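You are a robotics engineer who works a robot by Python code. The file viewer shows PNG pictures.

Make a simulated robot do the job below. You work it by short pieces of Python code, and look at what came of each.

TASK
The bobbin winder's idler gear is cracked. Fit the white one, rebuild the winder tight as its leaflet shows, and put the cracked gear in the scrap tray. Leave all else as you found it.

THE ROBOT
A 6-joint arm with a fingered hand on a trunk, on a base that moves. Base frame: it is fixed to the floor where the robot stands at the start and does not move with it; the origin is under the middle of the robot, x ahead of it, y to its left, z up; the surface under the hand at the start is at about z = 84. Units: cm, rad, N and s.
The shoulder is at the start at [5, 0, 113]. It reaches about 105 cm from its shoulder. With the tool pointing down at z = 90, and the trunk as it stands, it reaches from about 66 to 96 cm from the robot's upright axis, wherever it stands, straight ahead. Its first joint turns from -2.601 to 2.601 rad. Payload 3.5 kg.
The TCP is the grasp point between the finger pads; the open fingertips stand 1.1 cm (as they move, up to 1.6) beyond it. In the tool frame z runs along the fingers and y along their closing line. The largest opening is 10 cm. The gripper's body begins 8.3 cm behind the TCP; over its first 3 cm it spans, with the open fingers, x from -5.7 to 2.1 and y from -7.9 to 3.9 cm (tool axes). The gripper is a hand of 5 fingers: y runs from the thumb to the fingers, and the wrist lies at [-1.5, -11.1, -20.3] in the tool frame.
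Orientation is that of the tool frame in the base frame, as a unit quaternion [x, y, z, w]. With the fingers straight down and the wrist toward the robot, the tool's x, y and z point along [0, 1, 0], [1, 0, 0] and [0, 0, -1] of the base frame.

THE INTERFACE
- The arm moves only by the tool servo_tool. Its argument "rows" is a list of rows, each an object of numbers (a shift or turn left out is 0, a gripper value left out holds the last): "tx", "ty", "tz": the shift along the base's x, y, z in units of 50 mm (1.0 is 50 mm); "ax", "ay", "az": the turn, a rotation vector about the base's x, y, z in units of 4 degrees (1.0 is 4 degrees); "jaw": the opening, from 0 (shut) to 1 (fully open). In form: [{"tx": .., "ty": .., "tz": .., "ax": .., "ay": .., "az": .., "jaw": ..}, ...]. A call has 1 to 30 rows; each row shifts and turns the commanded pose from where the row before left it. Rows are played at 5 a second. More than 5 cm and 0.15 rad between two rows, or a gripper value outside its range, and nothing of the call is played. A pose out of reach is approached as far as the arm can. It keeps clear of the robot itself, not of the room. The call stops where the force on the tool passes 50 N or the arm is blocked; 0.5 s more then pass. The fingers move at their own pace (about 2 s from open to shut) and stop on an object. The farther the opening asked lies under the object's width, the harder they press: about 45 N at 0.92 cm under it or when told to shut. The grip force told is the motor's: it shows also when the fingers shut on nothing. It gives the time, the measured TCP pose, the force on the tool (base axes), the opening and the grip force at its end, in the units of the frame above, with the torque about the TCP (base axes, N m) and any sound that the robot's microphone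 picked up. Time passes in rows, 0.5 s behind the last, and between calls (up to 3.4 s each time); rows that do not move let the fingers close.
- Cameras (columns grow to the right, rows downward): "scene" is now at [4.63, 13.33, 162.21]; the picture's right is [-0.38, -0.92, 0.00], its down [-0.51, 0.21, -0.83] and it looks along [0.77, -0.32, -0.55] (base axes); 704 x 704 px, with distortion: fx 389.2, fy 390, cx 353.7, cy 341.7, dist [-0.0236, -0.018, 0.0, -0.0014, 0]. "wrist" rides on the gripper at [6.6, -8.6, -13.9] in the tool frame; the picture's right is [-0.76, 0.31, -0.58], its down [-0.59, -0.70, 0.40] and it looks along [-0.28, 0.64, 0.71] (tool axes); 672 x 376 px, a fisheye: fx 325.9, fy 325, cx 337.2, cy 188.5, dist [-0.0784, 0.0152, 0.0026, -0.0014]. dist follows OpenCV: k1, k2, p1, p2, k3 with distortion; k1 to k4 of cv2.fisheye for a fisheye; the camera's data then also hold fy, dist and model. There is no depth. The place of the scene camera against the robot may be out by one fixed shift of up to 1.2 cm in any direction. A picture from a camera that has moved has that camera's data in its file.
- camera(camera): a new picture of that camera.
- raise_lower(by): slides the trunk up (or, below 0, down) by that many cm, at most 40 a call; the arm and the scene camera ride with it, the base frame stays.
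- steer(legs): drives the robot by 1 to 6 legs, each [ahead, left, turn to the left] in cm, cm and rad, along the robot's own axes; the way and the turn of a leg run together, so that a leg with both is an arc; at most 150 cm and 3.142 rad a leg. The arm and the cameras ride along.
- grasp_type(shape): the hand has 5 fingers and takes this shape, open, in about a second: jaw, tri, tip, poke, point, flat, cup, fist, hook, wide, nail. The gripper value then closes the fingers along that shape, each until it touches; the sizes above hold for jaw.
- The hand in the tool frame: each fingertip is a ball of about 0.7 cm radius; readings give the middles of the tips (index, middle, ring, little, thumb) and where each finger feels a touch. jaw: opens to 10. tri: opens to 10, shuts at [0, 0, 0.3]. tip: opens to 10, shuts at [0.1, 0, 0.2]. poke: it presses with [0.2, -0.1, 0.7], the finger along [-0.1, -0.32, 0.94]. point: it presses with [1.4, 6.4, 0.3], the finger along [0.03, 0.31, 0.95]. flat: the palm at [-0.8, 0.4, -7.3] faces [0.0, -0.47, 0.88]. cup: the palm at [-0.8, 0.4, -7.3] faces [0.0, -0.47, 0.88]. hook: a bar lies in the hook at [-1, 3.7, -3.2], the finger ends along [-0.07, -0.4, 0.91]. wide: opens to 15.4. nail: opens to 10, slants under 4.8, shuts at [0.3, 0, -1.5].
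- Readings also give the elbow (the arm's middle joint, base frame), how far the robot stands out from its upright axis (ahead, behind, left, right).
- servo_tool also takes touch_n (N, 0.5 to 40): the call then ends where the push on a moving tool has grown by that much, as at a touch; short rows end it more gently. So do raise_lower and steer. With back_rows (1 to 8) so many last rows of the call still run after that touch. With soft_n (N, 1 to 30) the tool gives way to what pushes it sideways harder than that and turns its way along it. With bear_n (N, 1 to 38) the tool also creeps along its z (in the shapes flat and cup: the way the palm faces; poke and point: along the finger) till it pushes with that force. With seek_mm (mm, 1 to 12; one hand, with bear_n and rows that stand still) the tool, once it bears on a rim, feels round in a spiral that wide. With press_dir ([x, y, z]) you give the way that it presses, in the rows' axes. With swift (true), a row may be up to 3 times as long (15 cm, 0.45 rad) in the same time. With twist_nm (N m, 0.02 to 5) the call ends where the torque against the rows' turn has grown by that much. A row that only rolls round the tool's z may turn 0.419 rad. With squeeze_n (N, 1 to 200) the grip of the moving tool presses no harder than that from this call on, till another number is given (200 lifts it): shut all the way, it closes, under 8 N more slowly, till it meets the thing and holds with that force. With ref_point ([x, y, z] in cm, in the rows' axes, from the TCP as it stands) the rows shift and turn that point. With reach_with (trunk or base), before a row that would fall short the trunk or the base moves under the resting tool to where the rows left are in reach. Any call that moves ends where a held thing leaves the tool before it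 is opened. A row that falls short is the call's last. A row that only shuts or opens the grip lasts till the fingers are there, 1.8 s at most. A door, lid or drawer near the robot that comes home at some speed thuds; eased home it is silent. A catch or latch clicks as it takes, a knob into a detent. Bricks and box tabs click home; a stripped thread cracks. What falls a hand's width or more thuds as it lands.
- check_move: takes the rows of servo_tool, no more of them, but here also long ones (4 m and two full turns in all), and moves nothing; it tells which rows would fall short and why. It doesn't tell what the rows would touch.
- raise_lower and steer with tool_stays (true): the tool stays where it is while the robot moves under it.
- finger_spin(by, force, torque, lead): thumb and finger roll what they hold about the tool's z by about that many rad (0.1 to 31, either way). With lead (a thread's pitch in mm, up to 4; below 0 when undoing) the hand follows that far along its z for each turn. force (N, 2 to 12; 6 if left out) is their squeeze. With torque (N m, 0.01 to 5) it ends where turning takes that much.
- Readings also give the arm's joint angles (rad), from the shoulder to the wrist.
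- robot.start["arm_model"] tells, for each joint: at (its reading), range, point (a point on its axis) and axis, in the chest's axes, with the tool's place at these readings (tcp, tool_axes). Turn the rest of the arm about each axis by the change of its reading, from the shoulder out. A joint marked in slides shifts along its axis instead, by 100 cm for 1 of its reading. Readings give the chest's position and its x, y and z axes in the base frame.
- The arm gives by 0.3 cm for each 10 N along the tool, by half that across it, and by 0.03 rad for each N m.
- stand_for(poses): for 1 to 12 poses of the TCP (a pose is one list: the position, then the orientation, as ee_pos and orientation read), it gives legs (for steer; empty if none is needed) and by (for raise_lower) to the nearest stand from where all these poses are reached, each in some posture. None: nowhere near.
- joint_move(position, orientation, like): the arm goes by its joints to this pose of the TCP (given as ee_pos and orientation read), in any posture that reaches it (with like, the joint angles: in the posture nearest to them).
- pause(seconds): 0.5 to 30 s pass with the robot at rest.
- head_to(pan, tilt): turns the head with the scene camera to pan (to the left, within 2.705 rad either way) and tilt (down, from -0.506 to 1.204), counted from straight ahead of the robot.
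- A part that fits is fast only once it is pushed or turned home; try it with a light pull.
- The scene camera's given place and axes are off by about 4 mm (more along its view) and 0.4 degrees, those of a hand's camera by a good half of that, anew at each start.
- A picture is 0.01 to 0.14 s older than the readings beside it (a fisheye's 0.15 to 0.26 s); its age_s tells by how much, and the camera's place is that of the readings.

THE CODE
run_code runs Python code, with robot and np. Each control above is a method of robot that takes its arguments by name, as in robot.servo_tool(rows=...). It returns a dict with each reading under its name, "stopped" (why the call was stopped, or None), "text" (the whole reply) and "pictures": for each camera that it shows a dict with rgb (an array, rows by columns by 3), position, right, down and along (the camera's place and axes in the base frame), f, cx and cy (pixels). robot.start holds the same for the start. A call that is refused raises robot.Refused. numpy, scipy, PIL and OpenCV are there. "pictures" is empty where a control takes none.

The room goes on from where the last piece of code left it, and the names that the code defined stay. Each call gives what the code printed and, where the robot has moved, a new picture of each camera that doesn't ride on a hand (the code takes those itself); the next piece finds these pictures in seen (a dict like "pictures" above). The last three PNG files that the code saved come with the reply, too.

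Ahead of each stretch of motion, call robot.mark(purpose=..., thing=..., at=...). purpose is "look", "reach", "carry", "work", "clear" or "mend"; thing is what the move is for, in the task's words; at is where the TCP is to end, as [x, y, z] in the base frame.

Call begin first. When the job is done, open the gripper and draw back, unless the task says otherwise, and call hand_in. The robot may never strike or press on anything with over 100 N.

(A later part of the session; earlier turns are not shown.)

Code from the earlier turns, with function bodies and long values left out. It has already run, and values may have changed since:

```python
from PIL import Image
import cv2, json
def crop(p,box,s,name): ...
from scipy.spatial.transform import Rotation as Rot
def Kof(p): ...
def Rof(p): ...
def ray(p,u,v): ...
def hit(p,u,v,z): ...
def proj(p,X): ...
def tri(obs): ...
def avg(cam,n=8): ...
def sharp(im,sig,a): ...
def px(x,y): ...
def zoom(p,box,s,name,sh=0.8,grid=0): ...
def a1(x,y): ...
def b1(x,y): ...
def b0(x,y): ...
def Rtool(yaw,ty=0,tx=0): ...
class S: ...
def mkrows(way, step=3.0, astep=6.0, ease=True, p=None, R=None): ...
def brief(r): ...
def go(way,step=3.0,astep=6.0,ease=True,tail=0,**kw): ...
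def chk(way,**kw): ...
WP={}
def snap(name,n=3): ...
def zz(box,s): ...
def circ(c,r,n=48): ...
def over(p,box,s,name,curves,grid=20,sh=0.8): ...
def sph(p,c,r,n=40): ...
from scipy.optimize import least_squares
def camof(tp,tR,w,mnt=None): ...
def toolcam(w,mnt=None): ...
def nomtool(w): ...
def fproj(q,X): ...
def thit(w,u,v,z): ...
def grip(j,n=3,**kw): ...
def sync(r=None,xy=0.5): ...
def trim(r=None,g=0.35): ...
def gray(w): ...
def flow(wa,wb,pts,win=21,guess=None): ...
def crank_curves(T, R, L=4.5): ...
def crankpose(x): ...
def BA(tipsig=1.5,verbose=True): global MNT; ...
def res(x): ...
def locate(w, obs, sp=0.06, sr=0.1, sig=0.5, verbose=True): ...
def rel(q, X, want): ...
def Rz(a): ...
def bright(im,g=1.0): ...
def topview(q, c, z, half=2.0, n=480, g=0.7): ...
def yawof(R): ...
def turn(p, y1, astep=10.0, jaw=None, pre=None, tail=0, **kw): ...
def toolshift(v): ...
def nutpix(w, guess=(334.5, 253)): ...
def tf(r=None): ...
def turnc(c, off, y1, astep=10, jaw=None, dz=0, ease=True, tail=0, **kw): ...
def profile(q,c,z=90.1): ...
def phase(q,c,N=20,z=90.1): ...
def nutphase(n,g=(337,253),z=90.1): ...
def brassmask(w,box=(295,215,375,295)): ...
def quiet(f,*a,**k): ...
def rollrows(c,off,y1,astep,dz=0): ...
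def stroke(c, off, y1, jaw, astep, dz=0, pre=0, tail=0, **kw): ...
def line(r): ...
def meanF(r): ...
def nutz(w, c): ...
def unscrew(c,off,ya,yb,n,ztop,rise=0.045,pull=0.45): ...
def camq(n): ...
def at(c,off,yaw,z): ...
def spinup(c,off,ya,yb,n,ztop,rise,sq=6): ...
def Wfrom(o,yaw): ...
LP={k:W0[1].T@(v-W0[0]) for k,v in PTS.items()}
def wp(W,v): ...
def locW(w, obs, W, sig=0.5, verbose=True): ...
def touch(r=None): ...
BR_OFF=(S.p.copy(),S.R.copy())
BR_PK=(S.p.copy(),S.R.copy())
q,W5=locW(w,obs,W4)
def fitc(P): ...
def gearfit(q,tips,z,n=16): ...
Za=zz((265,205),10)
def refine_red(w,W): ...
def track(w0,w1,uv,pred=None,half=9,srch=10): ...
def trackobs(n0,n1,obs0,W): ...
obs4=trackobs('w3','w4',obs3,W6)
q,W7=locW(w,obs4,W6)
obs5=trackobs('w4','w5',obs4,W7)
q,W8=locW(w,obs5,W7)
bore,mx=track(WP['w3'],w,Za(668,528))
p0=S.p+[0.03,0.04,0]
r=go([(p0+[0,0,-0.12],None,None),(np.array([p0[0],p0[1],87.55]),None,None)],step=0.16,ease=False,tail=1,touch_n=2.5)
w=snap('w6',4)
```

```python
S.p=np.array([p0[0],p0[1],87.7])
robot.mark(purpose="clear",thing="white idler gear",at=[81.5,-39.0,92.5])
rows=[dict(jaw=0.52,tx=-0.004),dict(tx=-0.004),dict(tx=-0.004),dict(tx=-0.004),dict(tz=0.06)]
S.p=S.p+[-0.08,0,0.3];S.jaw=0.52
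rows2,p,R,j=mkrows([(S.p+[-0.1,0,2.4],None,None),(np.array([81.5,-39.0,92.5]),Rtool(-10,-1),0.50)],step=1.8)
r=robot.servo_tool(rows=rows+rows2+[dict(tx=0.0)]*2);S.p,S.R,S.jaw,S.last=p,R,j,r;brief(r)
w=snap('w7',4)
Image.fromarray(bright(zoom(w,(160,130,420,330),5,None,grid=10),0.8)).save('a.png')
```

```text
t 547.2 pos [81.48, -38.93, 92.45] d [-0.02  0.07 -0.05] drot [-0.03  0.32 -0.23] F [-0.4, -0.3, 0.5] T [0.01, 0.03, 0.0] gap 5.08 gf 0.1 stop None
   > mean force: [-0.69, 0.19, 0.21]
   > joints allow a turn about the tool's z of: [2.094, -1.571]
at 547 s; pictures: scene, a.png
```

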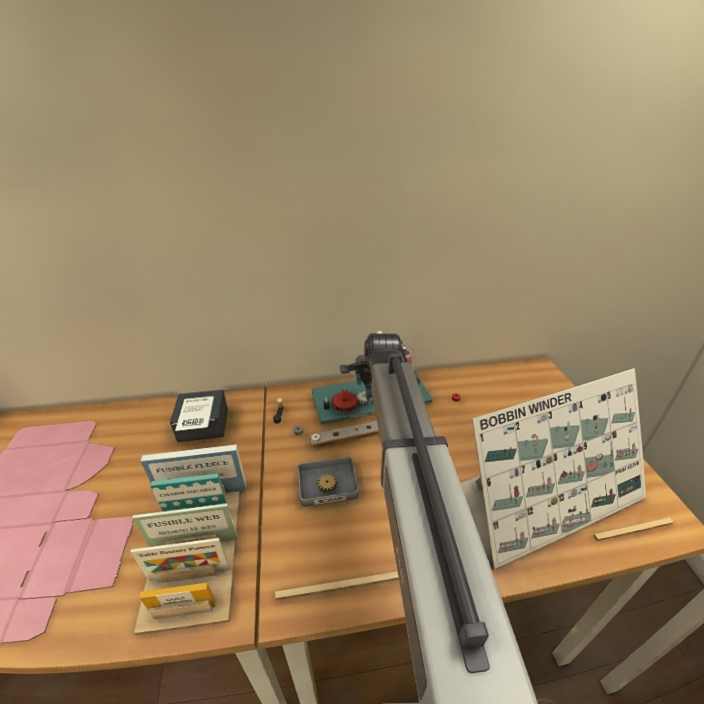

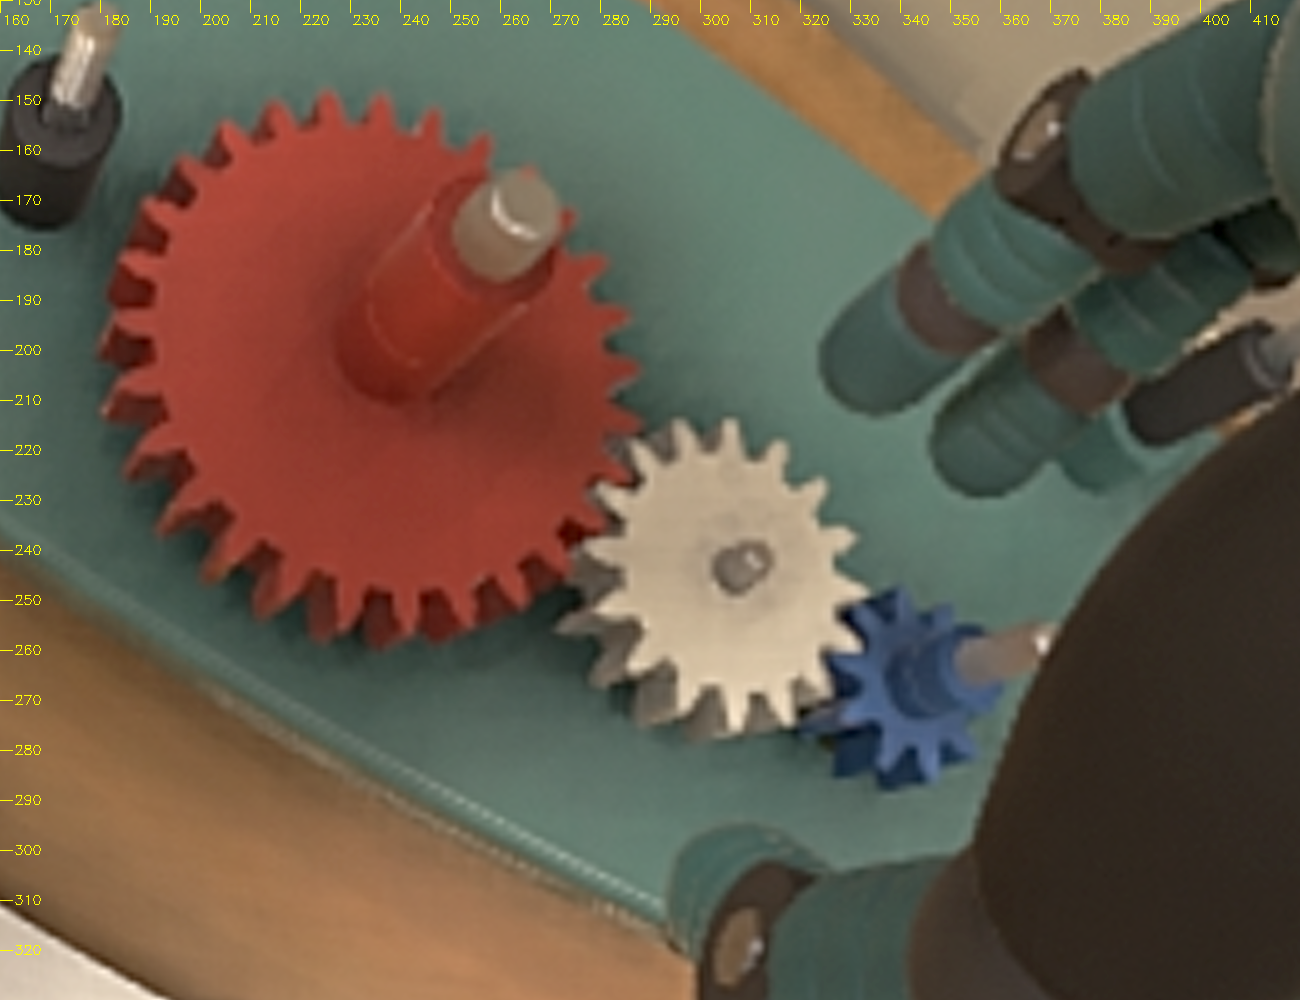

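```python
w=WP['w7'];Z=zz((160,130),5)
Image.fromarray(bright(zoom(w,(0,0,672,376),2,None,grid=50),0.8)).save('b.png')
obs={'stud':Z(99,25),'rshaft':Z(524,204),'hole':Z(756,558)}
q,W9=locW(w,obs,W5)
wt=[Z(*p) for p in [(678,420),(731,418),(783,441),(824,479),(857,537),(868,600),(862,645),(832,695),(790,724),(737,730),(682,706),(630,665),(595,610),(583,547),(598,485),(632,443)]]
for z in (87.5,87.6,87.7,87.8): print(z,gearfit(q,wt,z),W9[0][:2])
a=topview(camq('g0'),W5[0],87.6,half=3,n=600);b=topview(q,W9[0],87.6,half=3,n=600)
Image.fromarray(np.hstack([a,b])).save('a.png')
```

```text
winder [ 83.77 -39.77] yaw -6.56 dz 0.04 [-0.01 -0.03] res [-0.02 -0.51 -0.43  0.57  0.66 -0.17]
87.5 (array([ 83.84, -39.84]), np.float64(2.2740055542308846), np.float64(-6.97607409497208), np.float64(0.9547981421691087)) [ 83.77 -39.77]
87.6 (array([ 83.79, -39.79]), np.float64(2.261696035219631), np.float64(-6.976074094972929), np.float64(0.9547981421696233)) [ 83.77 -39.77]
87.7 (array([ 83.74, -39.74]), np.float64(2.2493865162134297), np.float64(-6.976074094972627), np.float64(0.9547981421694267)) [ 83.77 -39.77]
87.8 (array([ 83.69, -39.7 ]), np.float64(2.237076997207283), np.float64(-6.9760740949723195), np.float64(0.9547981421692604)) [ 83.77 -39.77]
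at 547 s; pictures: b.png, a.png
```

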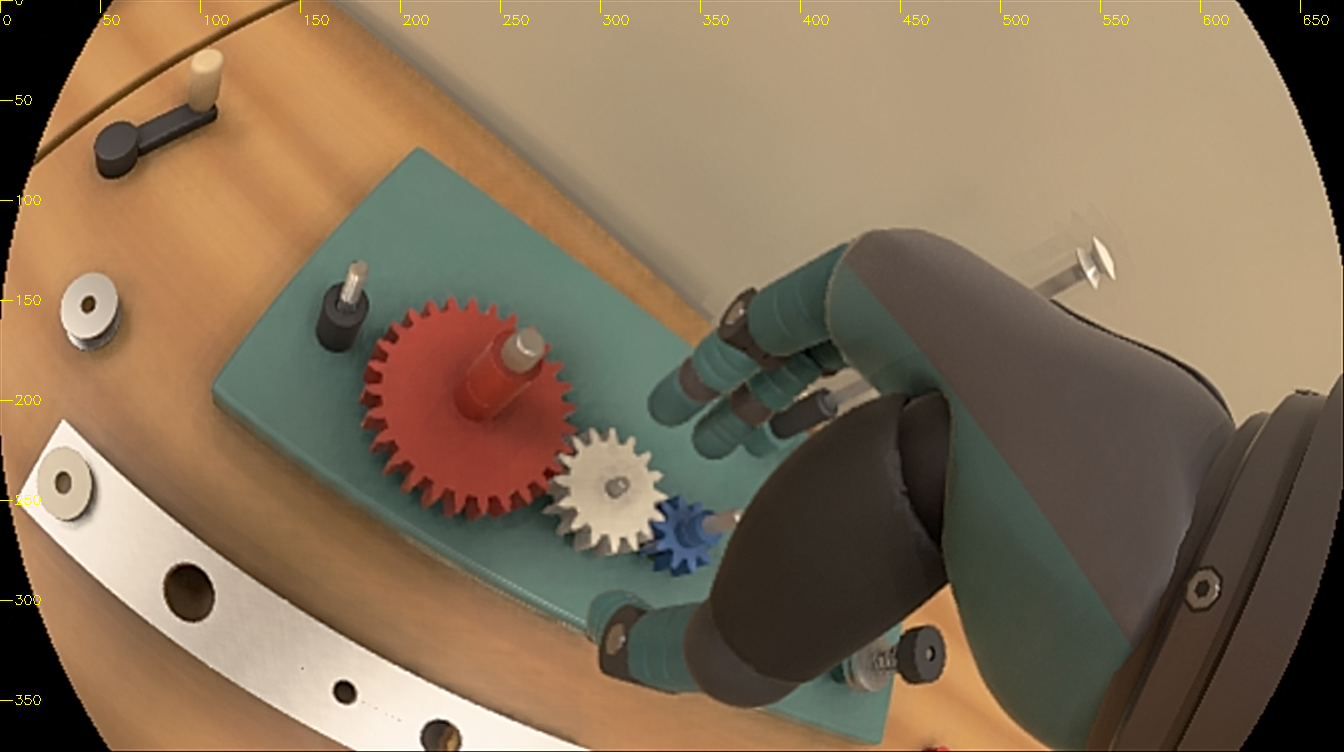

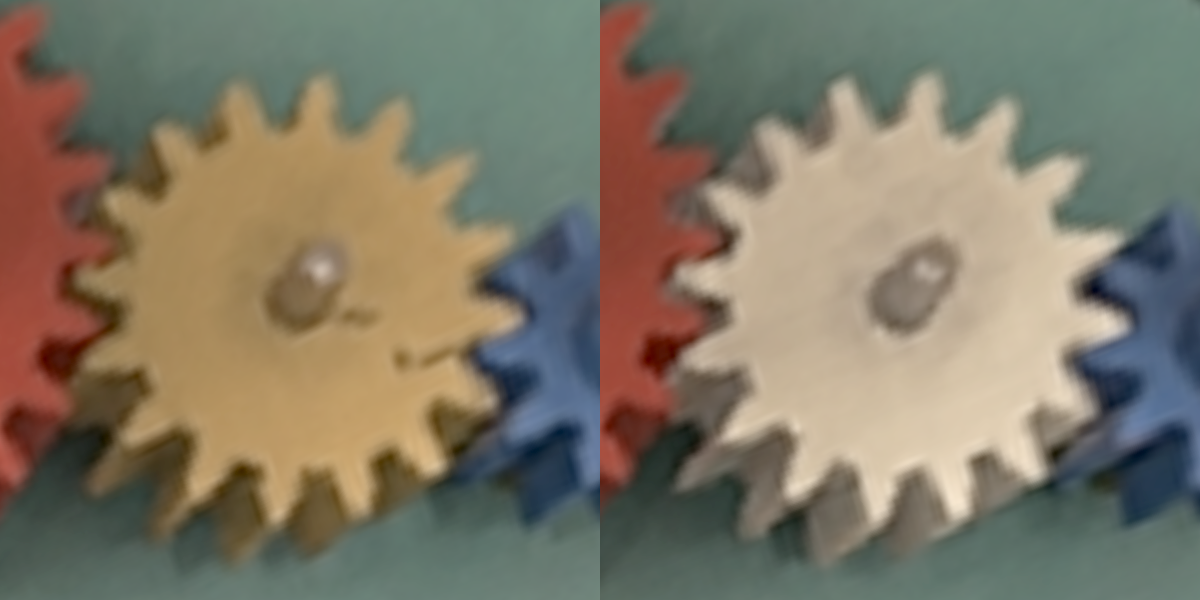

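```python
pb,Rb=BR_PK
pb=pb+toolshift([0,0.03])
robot.mark(purpose="reach",thing="bridge",at=pb.tolist())
r=go([(np.array([76.0,-33.5,91.5]),Rb,None),(pb+[0,0,3.0],Rb,None),(pb+[0,0,1.2],Rb,None)],step=2.5)
r=go([(pb,Rb,None)],step=0.5,ease=False,tail=2,touch_n=2.5)
w=snap('br7',4)
a=bright(zoom(WP['br6'],(120,90,480,370),2,None,grid=20),0.8);b=bright(zoom(w,(120,90,480,370),2,None,grid=20),0.8)
Image.fromarray(np.hstack([a,b])).save('a.png')
```

```text
t 548.9 pos [74.56, -32.03, 87.17] d [ 0.    0.11 -0.13] drot [-0.15  0.17 -0.27] F [1.0, -1.6, 0.3] T [-0.01, 0.0, 0.01] gap 5.08 gf 0.1 stop None
   > joints allow a turn about the tool's z of: [2.443, -2.269]
t 550.1 pos [74.57, -32.09, 86.06] d [ 0.01  0.05 -0.04] drot [-0.14  0.33 -0.27] F [0.8, -0.2, 0.3] T [0.0, 0.02, -0.01] gap 5.08 gf 0.0 stop None
   > mean force: [0.28, -0.2, -0.01]
   > joints allow a turn about the tool's z of: [2.443, -2.269]
at 550 s; pictures: scene, a.png
```

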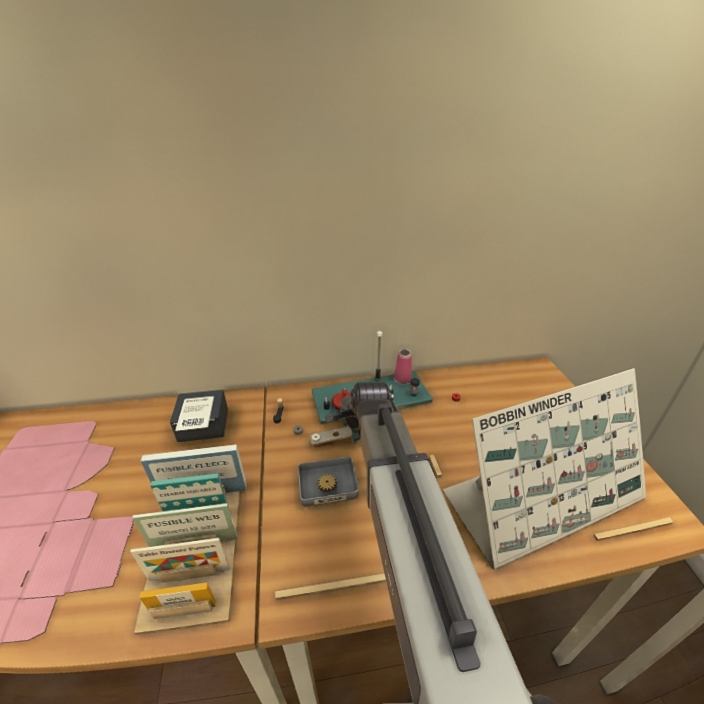

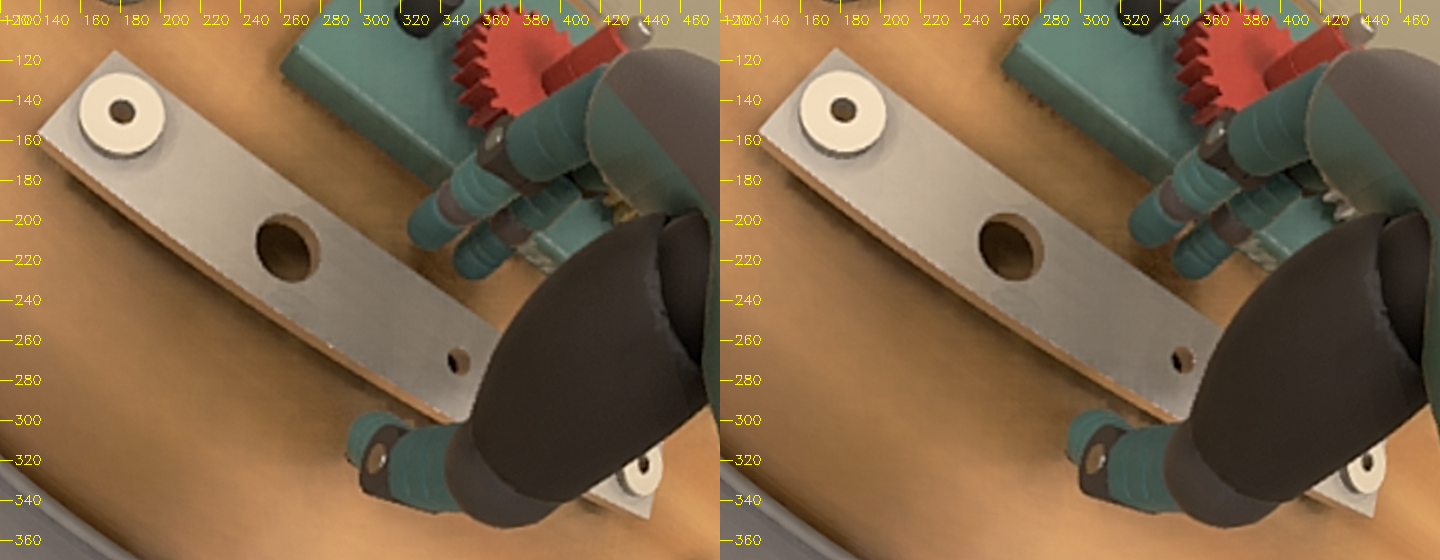

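```python
r=grip(0.0,n=3,squeeze_n=10)
robot.mark(purpose="carry",thing="bridge",at=[83.95,-38.4,88.5])
w=snap('br8',3)
assert 2.1<r['finger_gap']<3.0
r=go([(pb+[0,0,1.0],None,None)],step=0.4,ease=False,tail=2)
print(r['fingertips'])
w=snap('br9',3)
a=bright(zoom(WP['br8'],(120,90,480,370),2,None,grid=20),0.8);b=bright(zoom(w,(120,90,480,370),2,None,grid=20),0.8)
Image.fromarray(np.hstack([a,b])).save('a.png')
```

```text
t 552.4 pos [74.57, -32.08, 86.09] d [ 0.01  0.06 -0.01] drot [-0.15  0.17 -0.27] F [0.8, 0.0, 0.4] T [-0.01, -0.02, 0.01] gap 2.48 gf 9.6 stop None
   > mean force: [0.11, -0.03, 0.3]
   > touch: [[0.77, 1.35, 0.37], [-0.88, 1.38, 0.4], -, -, [-0.02, -1.78, 0.36]]
   > joints allow a turn about the tool's z of: [2.443, -2.269]
[[0.83, 1.87, 0.44], [-0.87, 1.91, 0.36], [-2.3, -1.9, -5.04], [-3.12, -1.73, -5.91], [-0.08, -2.25, 0.31]]
t 553.6 pos [74.62, -32.13, 86.97] d [ 0.06  0.01 -0.13] drot [-0.14  0.33 -0.27] F [-0.1, -0.6, -0.3] T [-0.01, 0.0, 0.05] gap 2.5 gf 9.8 stop None
   > mean force: [-0.13, 0.09, -0.97]
   > touch: [[0.78, 1.36, 0.45], [-0.92, 1.44, 0.32], -, -, [0.02, -1.79, 0.3]]
   > joints allow a turn about the tool's z of: [2.443, -2.269]
[[0.83, 1.87, 0.44], [-0.87, 1.91, 0.36], [-2.33, -1.97, -5.43], [-3.2, -1.62, -6.29], [-0.08, -2.25, 0.31]]
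at 554 s; pictures: scene, a.png
```

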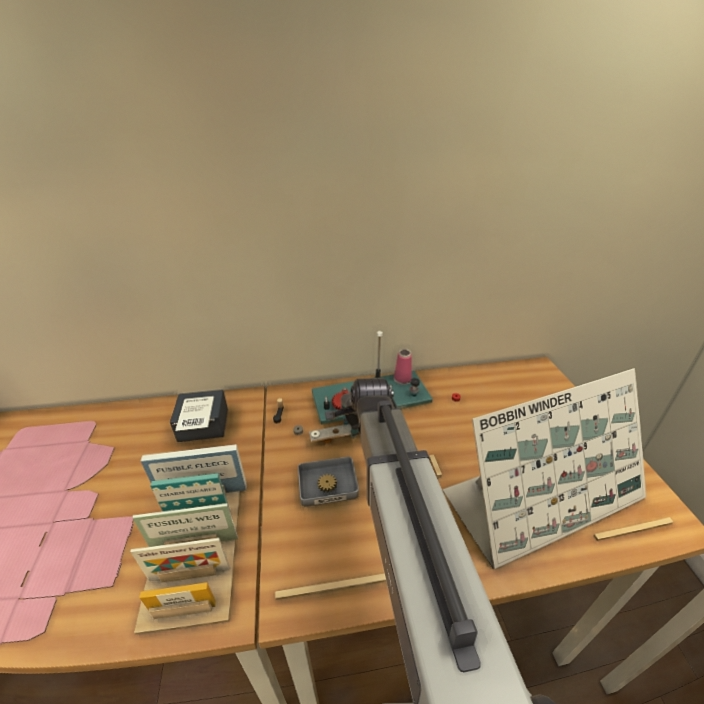

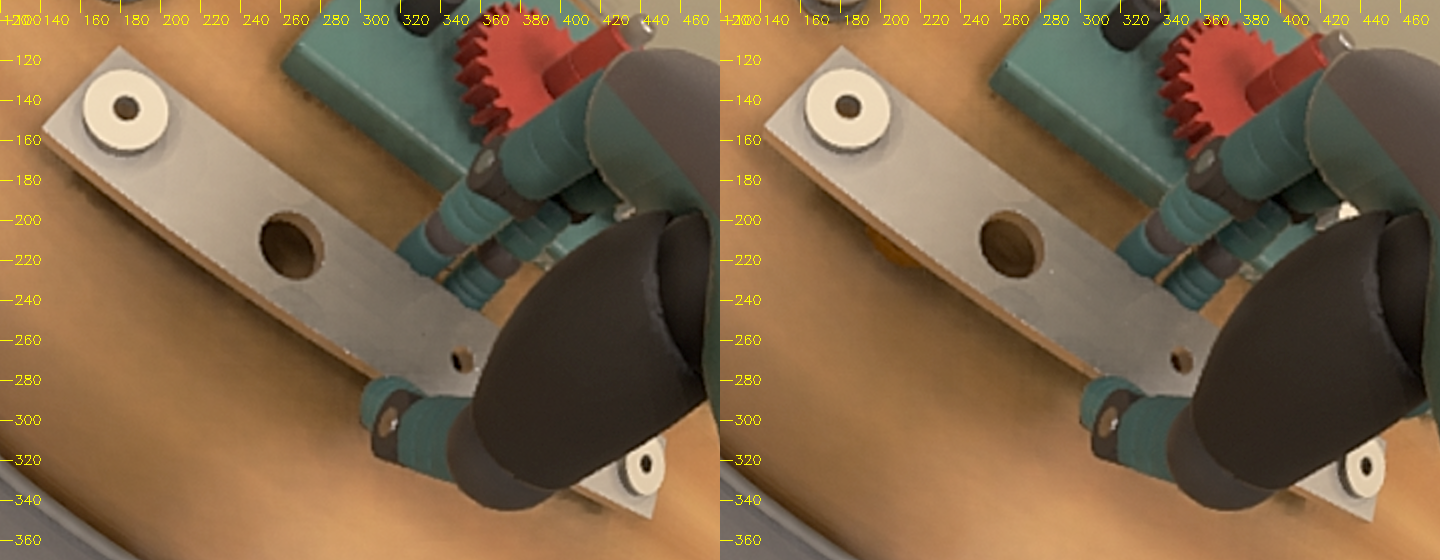

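```python
po,Ro=BR_OFF
r=go([(pb+[0,0,3.0],None,None),(np.array([pb[0]+1.0,pb[1]-1.5,92.0]),None,None),(po+Ro@np.array([0.3,-3.5,0]),Ro,None),(po,Ro,None)],step=1.5,tail=3)
w=snap('br10',4)
print(r['fingertips'])
Image.fromarray(bright(zoom(w,(100,60,480,376),3.5,None,grid=20),0.8)).save('a.png')
```

```text
t 556.8 pos [84.07, -38.31, 93.3] d [ 0.12  0.09 -0.1 ] drot [-0.14  0.33 -0.13] F [0.2, 0.5, -1.5] T [0.02, -0.01, -0.03] gap 2.49 gf 9.9 stop None
   > mean force: [0.01, 0.24, -0.72]
   > touch: [[0.74, 1.43, 0.36], [-0.84, 1.45, 0.49], -, -, [0.0, -1.69, 0.26]]
   > joints allow a turn about the tool's z of: [1.92, -1.396]
[[0.83, 1.87, 0.44], [-0.74, 1.92, 0.34], [-2.33, -1.97, -5.43], [-3.2, -1.62, -6.29], [-0.08, -2.25, 0.31]]
at 557 s; pictures: scene, a.png
```

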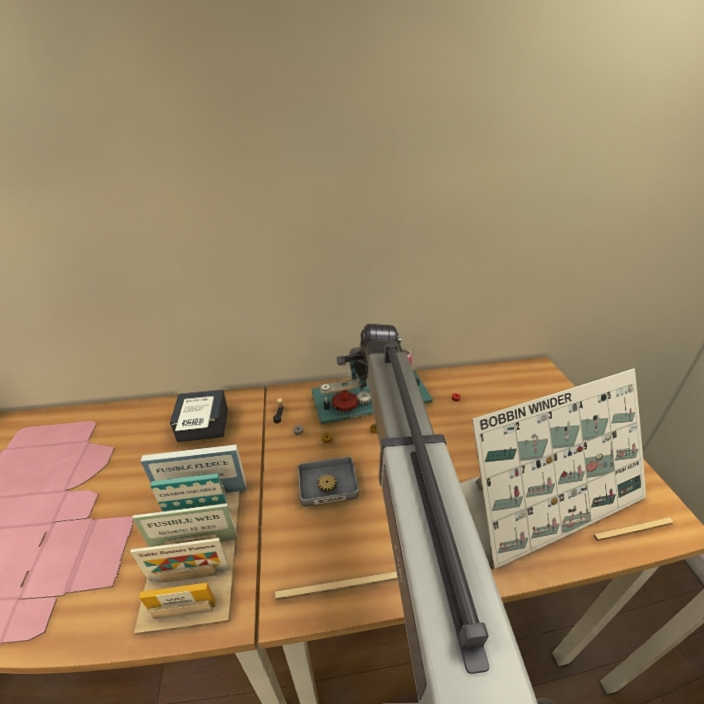

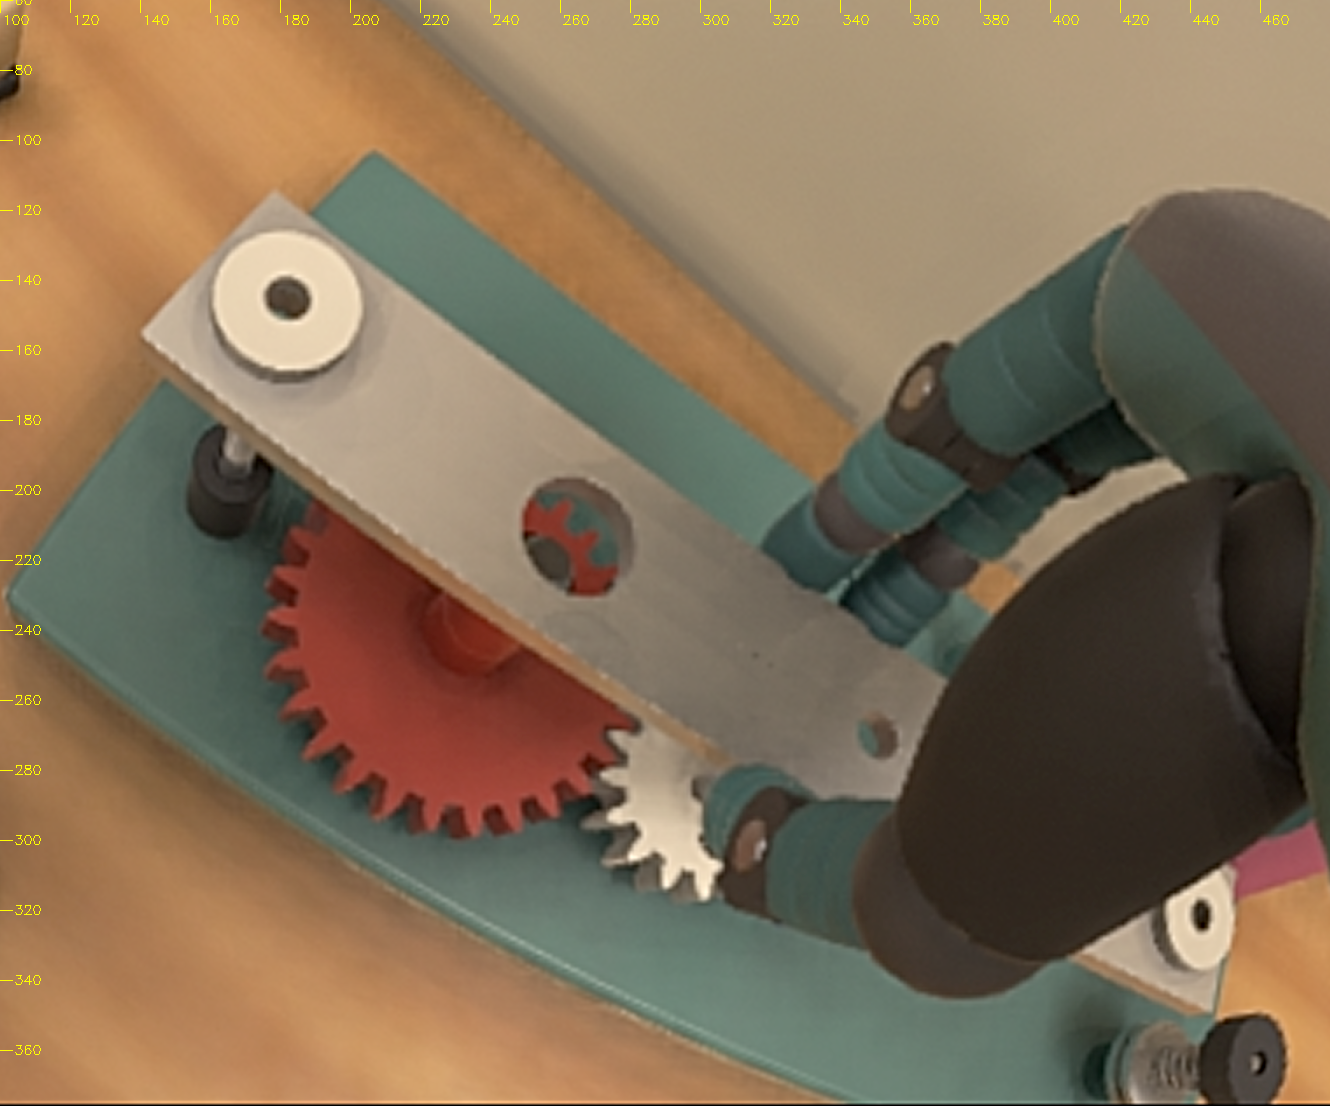

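```python
Z=zz((100,60),3.5)
def ellctr(w,uv,rad,thr=None):
    # centre of the bright washer face near uv (outer outline)
    k=6;h=int(rad*1.5)
    M=np.array([[k,0,-(uv[0]-h)*k],[0,k,-(uv[1]-h)*k]],float);im=cv2.warpAffine(w['rgbf'].astype(np.float32),M,(2*h*k,2*h*k),flags=cv2.INTER_CUBIC)
    return im
b0={'brFL':Z(143,320),'brBL':Z(278,180),'brFR':Z(1207,1012),'hole':Z(875,729)}
b3={'brFL':Z(139,322),'brBL':Z(276,184),'brFR':Z(1203,1014),'hole':Z(873,735),'big':Z(575,531),'wL':Z(288,289),'wR':Z(1193,916)}
def trk(n0,n1,o,half=8,srch=6):
    out={}
    for k_,uv in o.items():
        p,mx=track(WP[n0],WP[n1],uv,None,half=half,srch=srch);out[k_]=p
        if mx<0.85: print(k_,'weak',mx)
    return out
b10=trk('br3','br10',b3)
print({k:np.round(np.array(b10[k])-b3[k],2) for k in b3})
o3={'BL':Z(375,150),'FL':Z(3,590),'ten':Z(1253,1071)}
o10=trk('br3','br10',o3);print({k:np.round(np.array(o10[k])-o3[k],2) for k in o3})
BP={'brFL':LP['brFL'],'brBL':LP['brBL'],'brFR':LP['brFR'],'hole':LP['hole'],'big':np.array([0,5.6,88.33])}
def bridgepose(q,ob,W,h0):
    ks=[k for k in ob if k in BP];X=np.array([BP[k] for k in ks])-[0,1.4,88.33];uv=np.array([ob[k] for k in ks])
    def T(e,X): return (Rot.from_rotvec(e[3:]).apply(X)+e[:3]+[0,1.4,88.33+h0])@W[1].T+W[0]
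    def res(e): return np.concatenate([(fproj(q,T(e,X))-uv).ravel()/0.4,[e[2]/0.08,e[3]/0.006,e[4]/0.015]])
    s=least_squares(res,np.zeros(6),x_scale=[.1,.1,.1,.01,.01,.01]);e=s.x
    loc=lambda v:(W[1].T@(T(e,np.array([v])-[0,1.4,88.33])[0]-W[0]))
    out={'holeL':loc([0,10.9,88.33])-[0,10.9,0],'big':loc([0,5.6,88.33])-[0,5.6,0],'holeR':loc([0,-7.98,88.33])-[0,-7.98,0]}
    for k_,s_ in (('wL',10.9),('wR',-7.98)):
        if k_ in ob:
            z=loc([0,s_,88.63])[2];out[k_]=W[1].T@(hit(q,*ob[k_],z)-W[0])-[0,s_,0]
    print('e',e[:3],np.degrees(e[3:]),'res',s.fun[:-3]*0.4);
    for k_,v in out.items(): print('   ',k_,v)
    return e,out
for n,ob,ow in (('br3',b3,o3),('br10',b10,o10)):
    q,Wn=locW(WP[n],ow,W5);bridgepose(q,ob,Wn,q['tp'][2]-88.47)
q,Wn=locW(WP['br0'],{'stud':Z(311,238),'rshaft':Z(704,422),'studR':Z(1243,908),'BL':Z(455,17)},W5);bridgepose(q,dict(b0,wL=Z(290,287),wR=Z(1197,917)),Wn,0)
```

```text
{'brFL': array([0.25, 2.75]), 'brBL': array([0.  , 2.25]), 'brFR': array([ 1.75, -2.  ]), 'hole': array([1.25, 0.5 ]), 'big': array([ 1.  , -0.25]), 'wL': array([0. , 2.5]), 'wR': array([ 2.25, -0.5 ])}
{'BL': array([-0.25,  0.  ]), 'FL': array([1.25, 2.  ]), 'ten': array([ 1.5 , -2.25])}
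winder [ 83.62 -39.78] yaw -7.12 dz -0.06 [-0.05  0.08] res [-0.01  1.05 -0.15 -0.33  0.04 -0.21]
e [-0.04  0.02  0.01] [0.26 0.52 0.37] res [-0.    0.28  0.21 -0.3   0.3   0.04 -0.41 -0.12 -0.01  0.11]
    holeL [-0.1   0.02 93.26]
    big [-0.07  0.02 93.24]
    holeR [ 0.02  0.02 93.18]
    wL [ 0.03  0.06 93.56]
    wR [ 0.14 -0.13 93.48]
winder [ 83.63 -39.83] yaw -6.75 dz -0.06 [-0.04  0.07] res [ 0.08  0.95 -0.23 -0.29  0.03 -0.24]
e [-0.04  0.06  0.  ] [-0.07  0.69  0.28] res [ 0.17  0.09  0.04 -0.61  0.25  0.26 -0.36 -1.01 -0.05  1.21]
    holeL [-0.08  0.06 93.18]
    big [-0.06  0.06 93.18]
    holeR [ 0.01  0.06 93.2 ]
    wL [ 0.02  0.09 93.48]
    wR [ 0.07 -0.2  93.5 ]
winder [ 83.67 -39.83] yaw -7.43 dz 0.02 [-0.1   0.15] res [ 1.79 -0.45 -0.64 -0.01  0.78  0.28 -1.81  0.62]
e [-0.04  0.05  0.09] [-0.12  0.12  0.64] res [-0.26 -0.01  0.47  0.02  0.06 -0.32 -0.32  0.29]
    holeL [-0.15  0.05 88.4 ]
    big [-0.09  0.05 88.41]
    holeR [ 0.07  0.06 88.44]
    wL [-0.04  0.09 88.7 ]
    wR [ 0.1  -0.14 88.74]
at 557 s; pictures: none, as the robot has not moved
```

```python
r=go([(np.array([S.p[0],S.p[1],91.05]),None,None)],step=0.4,tail=2,touch_n=2.0)
w=snap('br11',4)
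b11=trk('br10','br11',{k:v for k,v in b10.items() if k!='big'})
o11=trackobs('br10','br11',o10,W5)
q,Wn=locW(w,o11,W5);bridgepose(q,b11,Wn,q['tp'][2]-88.47)
Image.fromarray(bright(zoom(w,(100,60,480,376),3.5,None,grid=20),0.8)).save('a.png')
```

```text
t 558.9 pos [83.95, -38.46, 91.23] d [ 0.   -0.06  0.18] drot [-0.14  0.33  0.03] F [-0.3, -0.2, -0.7] T [-0.03, -0.01, 0.01] gap 2.5 gf 10.3 stop stopped in row 8: the force on the tool changed by as much as was asked; the commanded pose now lies on the row's line, as far along as the tool got
   > touch: [[0.73, 1.27, 0.41], [-0.86, 1.4, 0.38], -, -, [-0.04, -1.8, 0.3]]
   > joints allow a turn about the tool's z of: [1.92, -1.396]
   > stopped in row 8: the force on the tool changed by as much as was asked; the commanded pose now lies on the row's line, as far along as the tool got
brFL weak 0.7814683318138123
brBL weak 0.5875676870346069
brFR weak 0.5759688019752502
wR weak 0.3517090976238251
winder [ 83.66 -39.89] yaw -6.97 dz 0.06 [-0.11  0.1 ] res [ 0.03  0.91 -0.37 -0.38  0.63 -0.15]
e [-0.26  0.14  0.32] [-1.43  1.31 -1.59] res [-2.32 -0.44  1.82  1.57 -1.93  0.33  1.67 -1.32]
    holeL [ 0.    0.13 91.19]
    big [-0.14  0.14 91.32]
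    holeR [-0.52  0.14 91.66]
    wL [ 0.29  0.04 91.49]
    wR [-0.01  0.2  91.96]
at 559 s; pictures: scene, a.png
```

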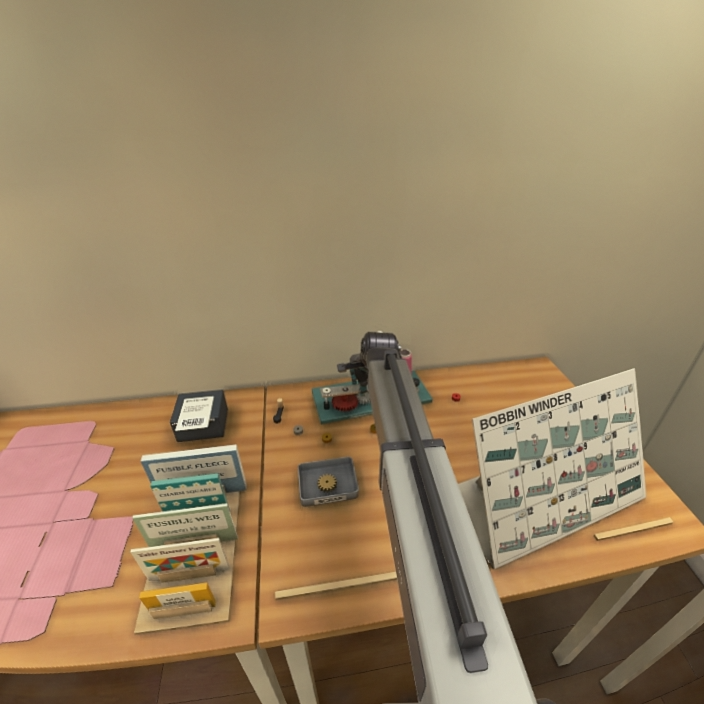

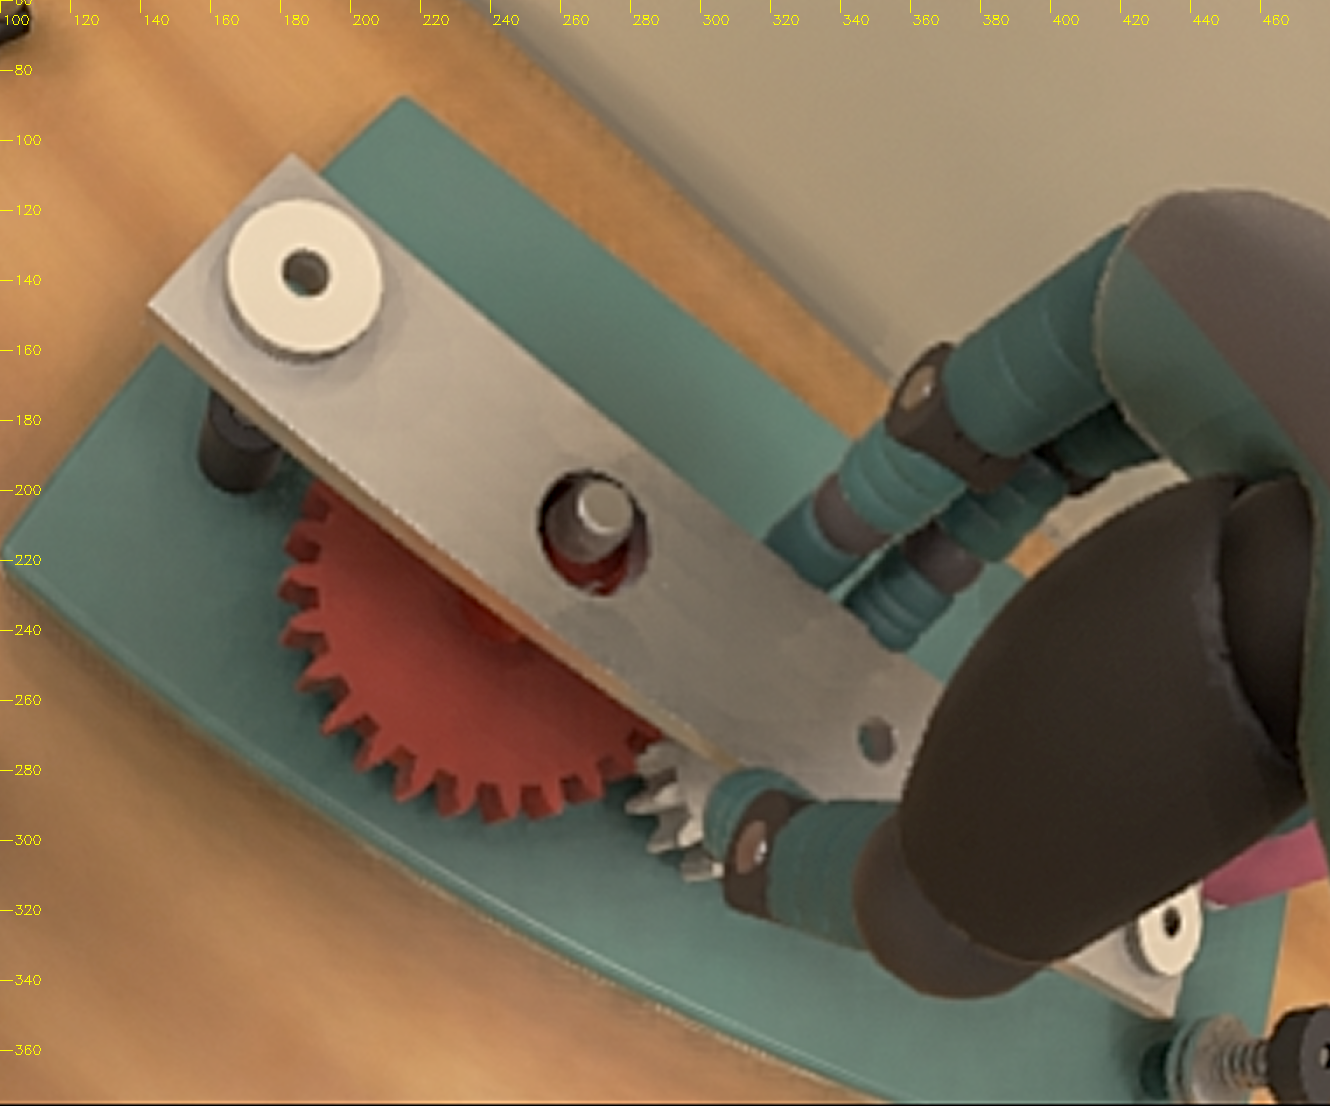

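```python
S.p[2]=91.25
w=WP['br11'];w['free']=False
b11={'brFL':Z(147,304),'brBL':Z(293,153),'brFR':Z(1173,1017),'hole':Z(877,740),'big':Z(593,532),'wL':Z(306,272),'wR':Z(1172,922)}
def bridgepose2(q,ob,W,h0,sp=(0.3,0.2,0.05),verbose=True):
    ks=[k for k in ob if k in BP];X=np.array([BP[k] for k in ks])-[0,1.4,88.33];uv=np.array([ob[k] for k in ks])
    def T(e,X): return (Rot.from_rotvec(e[3:]).apply(X)+e[:3]+[0,1.4,88.33+h0])@W[1].T+W[0]
    def res(e): return np.concatenate([(fproj(q,T(e,X))-uv).ravel()/0.4,[e[2]/sp[0],e[3]/sp[1],e[4]/sp[2]]])
    s=least_squares(res,np.zeros(6),x_scale=[.1,.1,.1,.01,.01,.01]);e=s.x
    loc=lambda v:(W[1].T@(T(e,np.array([v],float)-[0,1.4,88.33])[0]-W[0]))
    out={'holeL':loc([0,10.9,87.73])-[0,10.9,0],'big':loc([0,5.6,87.73])-[0,5.6,0],'spin':loc([0,-3.25,87.73])-[0,-3.25,0],'holeR':loc([0,-7.98,87.73])-[0,-7.98,0]}
    n=W[1]@Rot.from_rotvec(e[3:]).apply([0,0,1.]);Rb_=W[1]@Rot.from_rotvec(e[3:]).as_matrix()
    for k_,s_ in (('wL',10.9),('wR',-7.98)):
        if k_ in ob:
            P0=T(e,np.array([[0,s_,88.63]])-[0,1.4,88.33])[0];d=ray(q,*ob[k_]);o=np.array(q['position']);X_=o+d*((P0-o)@n)/(d@n)
            out[k_+' on bridge']=Rb_.T@(X_-P0)
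    if verbose:
        print('e',e[:3],np.degrees(e[3:]),'res',s.fun[:-3]*0.4);
        for k_,v in out.items(): print('   ',k_,v)
    return e,out
o11b=dict(o11,rshaft=Z(604,508))
q,Wn=locW(w,o11b,W5);bridgepose2(q,b11,Wn,q['tp'][2]-88.47)
q,Wn=locW(WP['br10'],o10,W5);bridgepose2(q,b10,Wn,q['tp'][2]-88.47)
q,Wn=locW(WP['br3'],o3,W5);bridgepose2(q,b3,Wn,q['tp'][2]-88.47)
Image.fromarray(np.hstack([bright(zoom(w,(230,170,310,250),8,None,grid=10),0.7),bright(zoom(w,(390,290,470,370),8,None,grid=10),0.7)])).save('a.png')
r=robot.pause(seconds=0.6);print(meanF(r),r['wrist_torque'])
```

```text
winder [ 83.64 -39.88] yaw -6.94 dz 0.02 [-0.06  0.1 ] res [-0.04  0.86 -0.35 -0.34  0.31 -0.13  0.11 -0.02]
e [-0.2  -0.05  0.1 ] [ 4.94 -1.37  0.52] res [-0.06 -0.03  0.13 -0.04  0.18 -0.18 -0.3   0.22  0.07  0.02]
    holeL [-0.28 -0.03 91.45]
    big [-0.22 -0.01 90.99]
    spin [-0.13  0.02 90.23]
    holeR [-0.09  0.04 89.82]
    wL on bridge [0.13 0.02 0.  ]
    wR on bridge [ 0.13 -0.24 -0.  ]
winder [ 83.63 -39.83] yaw -6.75 dz -0.06 [-0.04  0.07] res [ 0.08  0.95 -0.23 -0.29  0.03 -0.24]
e [-0.04  0.05  0.  ] [0.01 1.32 0.31] res [ 0.19 -0.09 -0.03 -0.46  0.29  0.22 -0.38 -0.97 -0.01  1.26]
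    holeL [-0.1   0.05 92.58]
    big [-0.07  0.05 92.58]
    spin [-0.03  0.05 92.58]
    holeR [-0.    0.05 92.58]
    wL on bridge [0.09 0.03 0.  ]
    wR on bridge [ 0.06 -0.28  0.  ]
winder [ 83.62 -39.78] yaw -7.12 dz -0.06 [-0.05  0.08] res [-0.01  1.05 -0.15 -0.33  0.04 -0.21]
e [-0.04  0.01  0.01] [0.45 1.28 0.46] res [-0.02  0.04  0.1  -0.21  0.22 -0.07 -0.39 -0.03  0.12  0.23]
    holeL [-0.13  0.02 92.7 ]
    big [-0.09  0.02 92.65]
    spin [-0.02  0.02 92.58]
    holeR [ 0.02  0.02 92.55]
    wL on bridge [ 0.12  0.04 -0.  ]
    wR on bridge [ 0.12 -0.19  0.  ]
[ 0.68 -0.19 -1.06] [0.0, 0.0, 0.01]
at 560 s; pictures: scene, a.png
```

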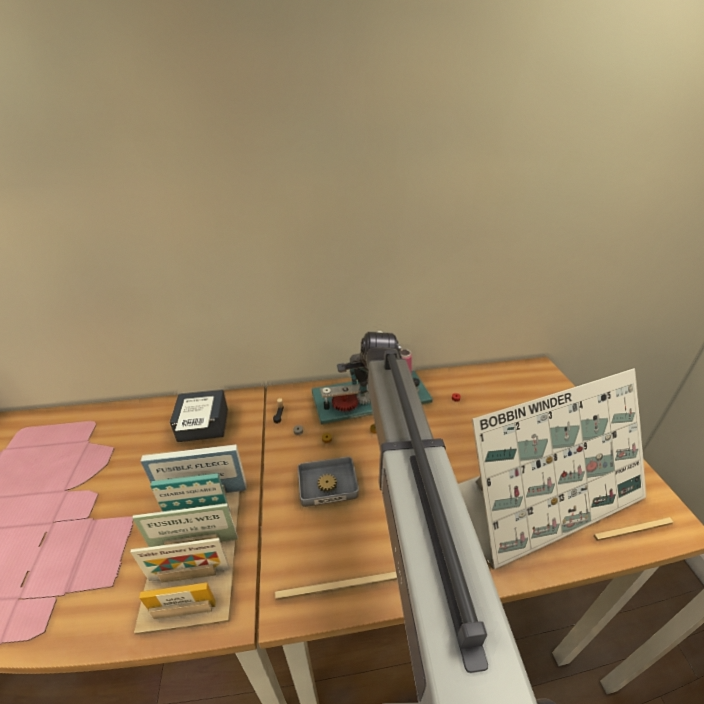

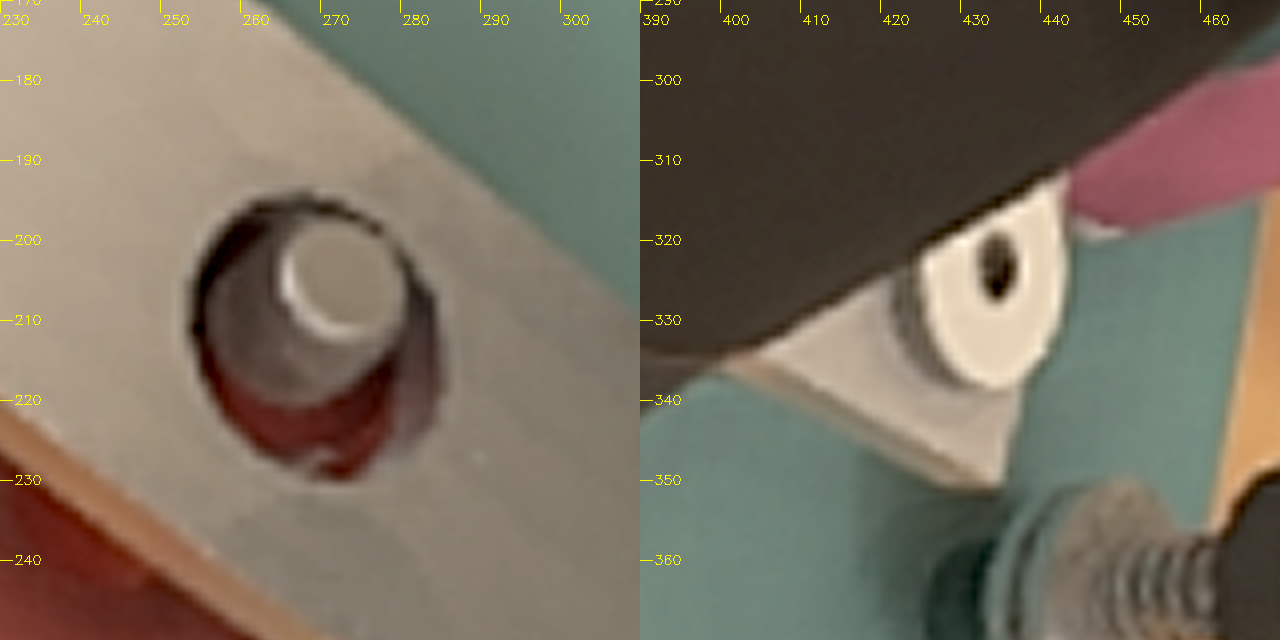

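```python
Image.fromarray(np.vstack([bright(zoom(WP[n],(60,40,520,376),2.4,None,grid=20),0.8) for n in ('br0','br2')])).save('a.png')
for n in ('br0','br1','br2'):
    ow=trackobs('br11',n,o11b,W5)
    ob=trk('br3',n,{k:b3[k] for k in ('brFL','brBL','brFR','hole')},half=5)
    print(n,ow,ob)
    q,Wn=locW(WP[n],ow,W5);bridgepose2(q,ob,Wn,q['tp'][2]-88.47,sp=(0.08,0.01,0.02))
```

```text
lost ten 0.5991705060005188
lost rshaft 0.6512346267700195
brBL weak 0.39610180258750916
brFR weak 0.6511301398277283
hole weak 0.5263508558273315
br0 {'BL': (np.float64(226.33444084989245), np.float64(63.9266927334273)), 'FL': (np.float64(94.41225527614836), np.float64(200.97114807635808))} {'brFL': (140.71428571428572, 151.5), 'brBL': (172.85714285714286, 109.32142857142857), 'brFR': (444.9642857142857, 349.4642857142857), 'hole': (344.17857142857144, 264.0)}
winder [ 83.77 -39.82] yaw -6.56 dz -0.08 [-0.04  0.05] res [-0.27  0.39  0.16 -0.18]
e [-0.05  0.4  -0.06] [-2.54 -3.19 -1.07] res [-3.46 -1.07  3.36  1.32 -0.25 -1.21  0.15  0.76]
    holeL [ 0.17  0.36 87.21]
    big [ 0.06  0.37 87.44]
    spin [-0.11  0.38 87.83]
    holeR [-0.21  0.38 88.04]
lost ten 0.6342572569847107
lost rshaft 0.6176626682281494
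brBL weak 0.39313045144081116
brFR weak 0.6643911004066467
hole weak 0.567795991897583
br1 {'BL': (np.float64(226.0898856779164), np.float64(64.6073886196021)), 'FL': (np.float64(93.74574888084783), np.float64(201.86102344262187))} {'brFL': (140.71428571428572, 151.0), 'brBL': (176.10714285714286, 106.57142857142857), 'brFR': (445.4642857142857, 349.2142857142857), 'hole': (351.67857142857144, 266.75)}
winder [ 83.74 -39.65] yaw -6.55 dz -0.07 [-0.03  0.05] res [-0.25  0.35  0.15 -0.16]
e [-0.07  0.13  0.26] [ 0.03 -3.09  0.2 ] res [-2.23 -0.8   2.66  1.24  0.22 -1.18 -0.83  0.75]
    holeL [-0.08  0.13 87.96]
    big [-0.06  0.13 87.95]
    spin [-0.03  0.13 87.95]
    holeR [-0.01  0.13 87.95]
lost ten 0.7274124026298523
lost rshaft 0.6681987643241882
brBL weak 0.4125373065471649
brFR weak 0.673542320728302
hole weak 0.6792183518409729
br2 {'BL': (np.float64(223.8888343584942), np.float64(68.17134676007979)), 'FL': (np.float64(95.14195994282437), np.float64(204.0250677868921))} {'brFL': (140.96428571428572, 149.5), 'brBL': (177.85714285714286, 107.07142857142857), 'brFR': (443.2142857142857, 350.7142857142857), 'hole': (345.67857142857144, 269.5)}
winder [ 83.76 -39.85] yaw -6.52 dz -0.06 [-0.03  0.04] res [-0.24  0.34  0.14 -0.16]
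e [-0.19  0.18  0.02] [-0.31 -2.09 -1.11] res [-1.92 -0.74  1.36  1.6  -0.84  0.38  1.16 -1.09]
    holeL [ 0.01  0.18 88.19]
    big [-0.09  0.18 88.21]
    spin [-0.26  0.18 88.26]
    holeR [-0.35  0.18 88.28]
at 560 s; pictures: a.png
```

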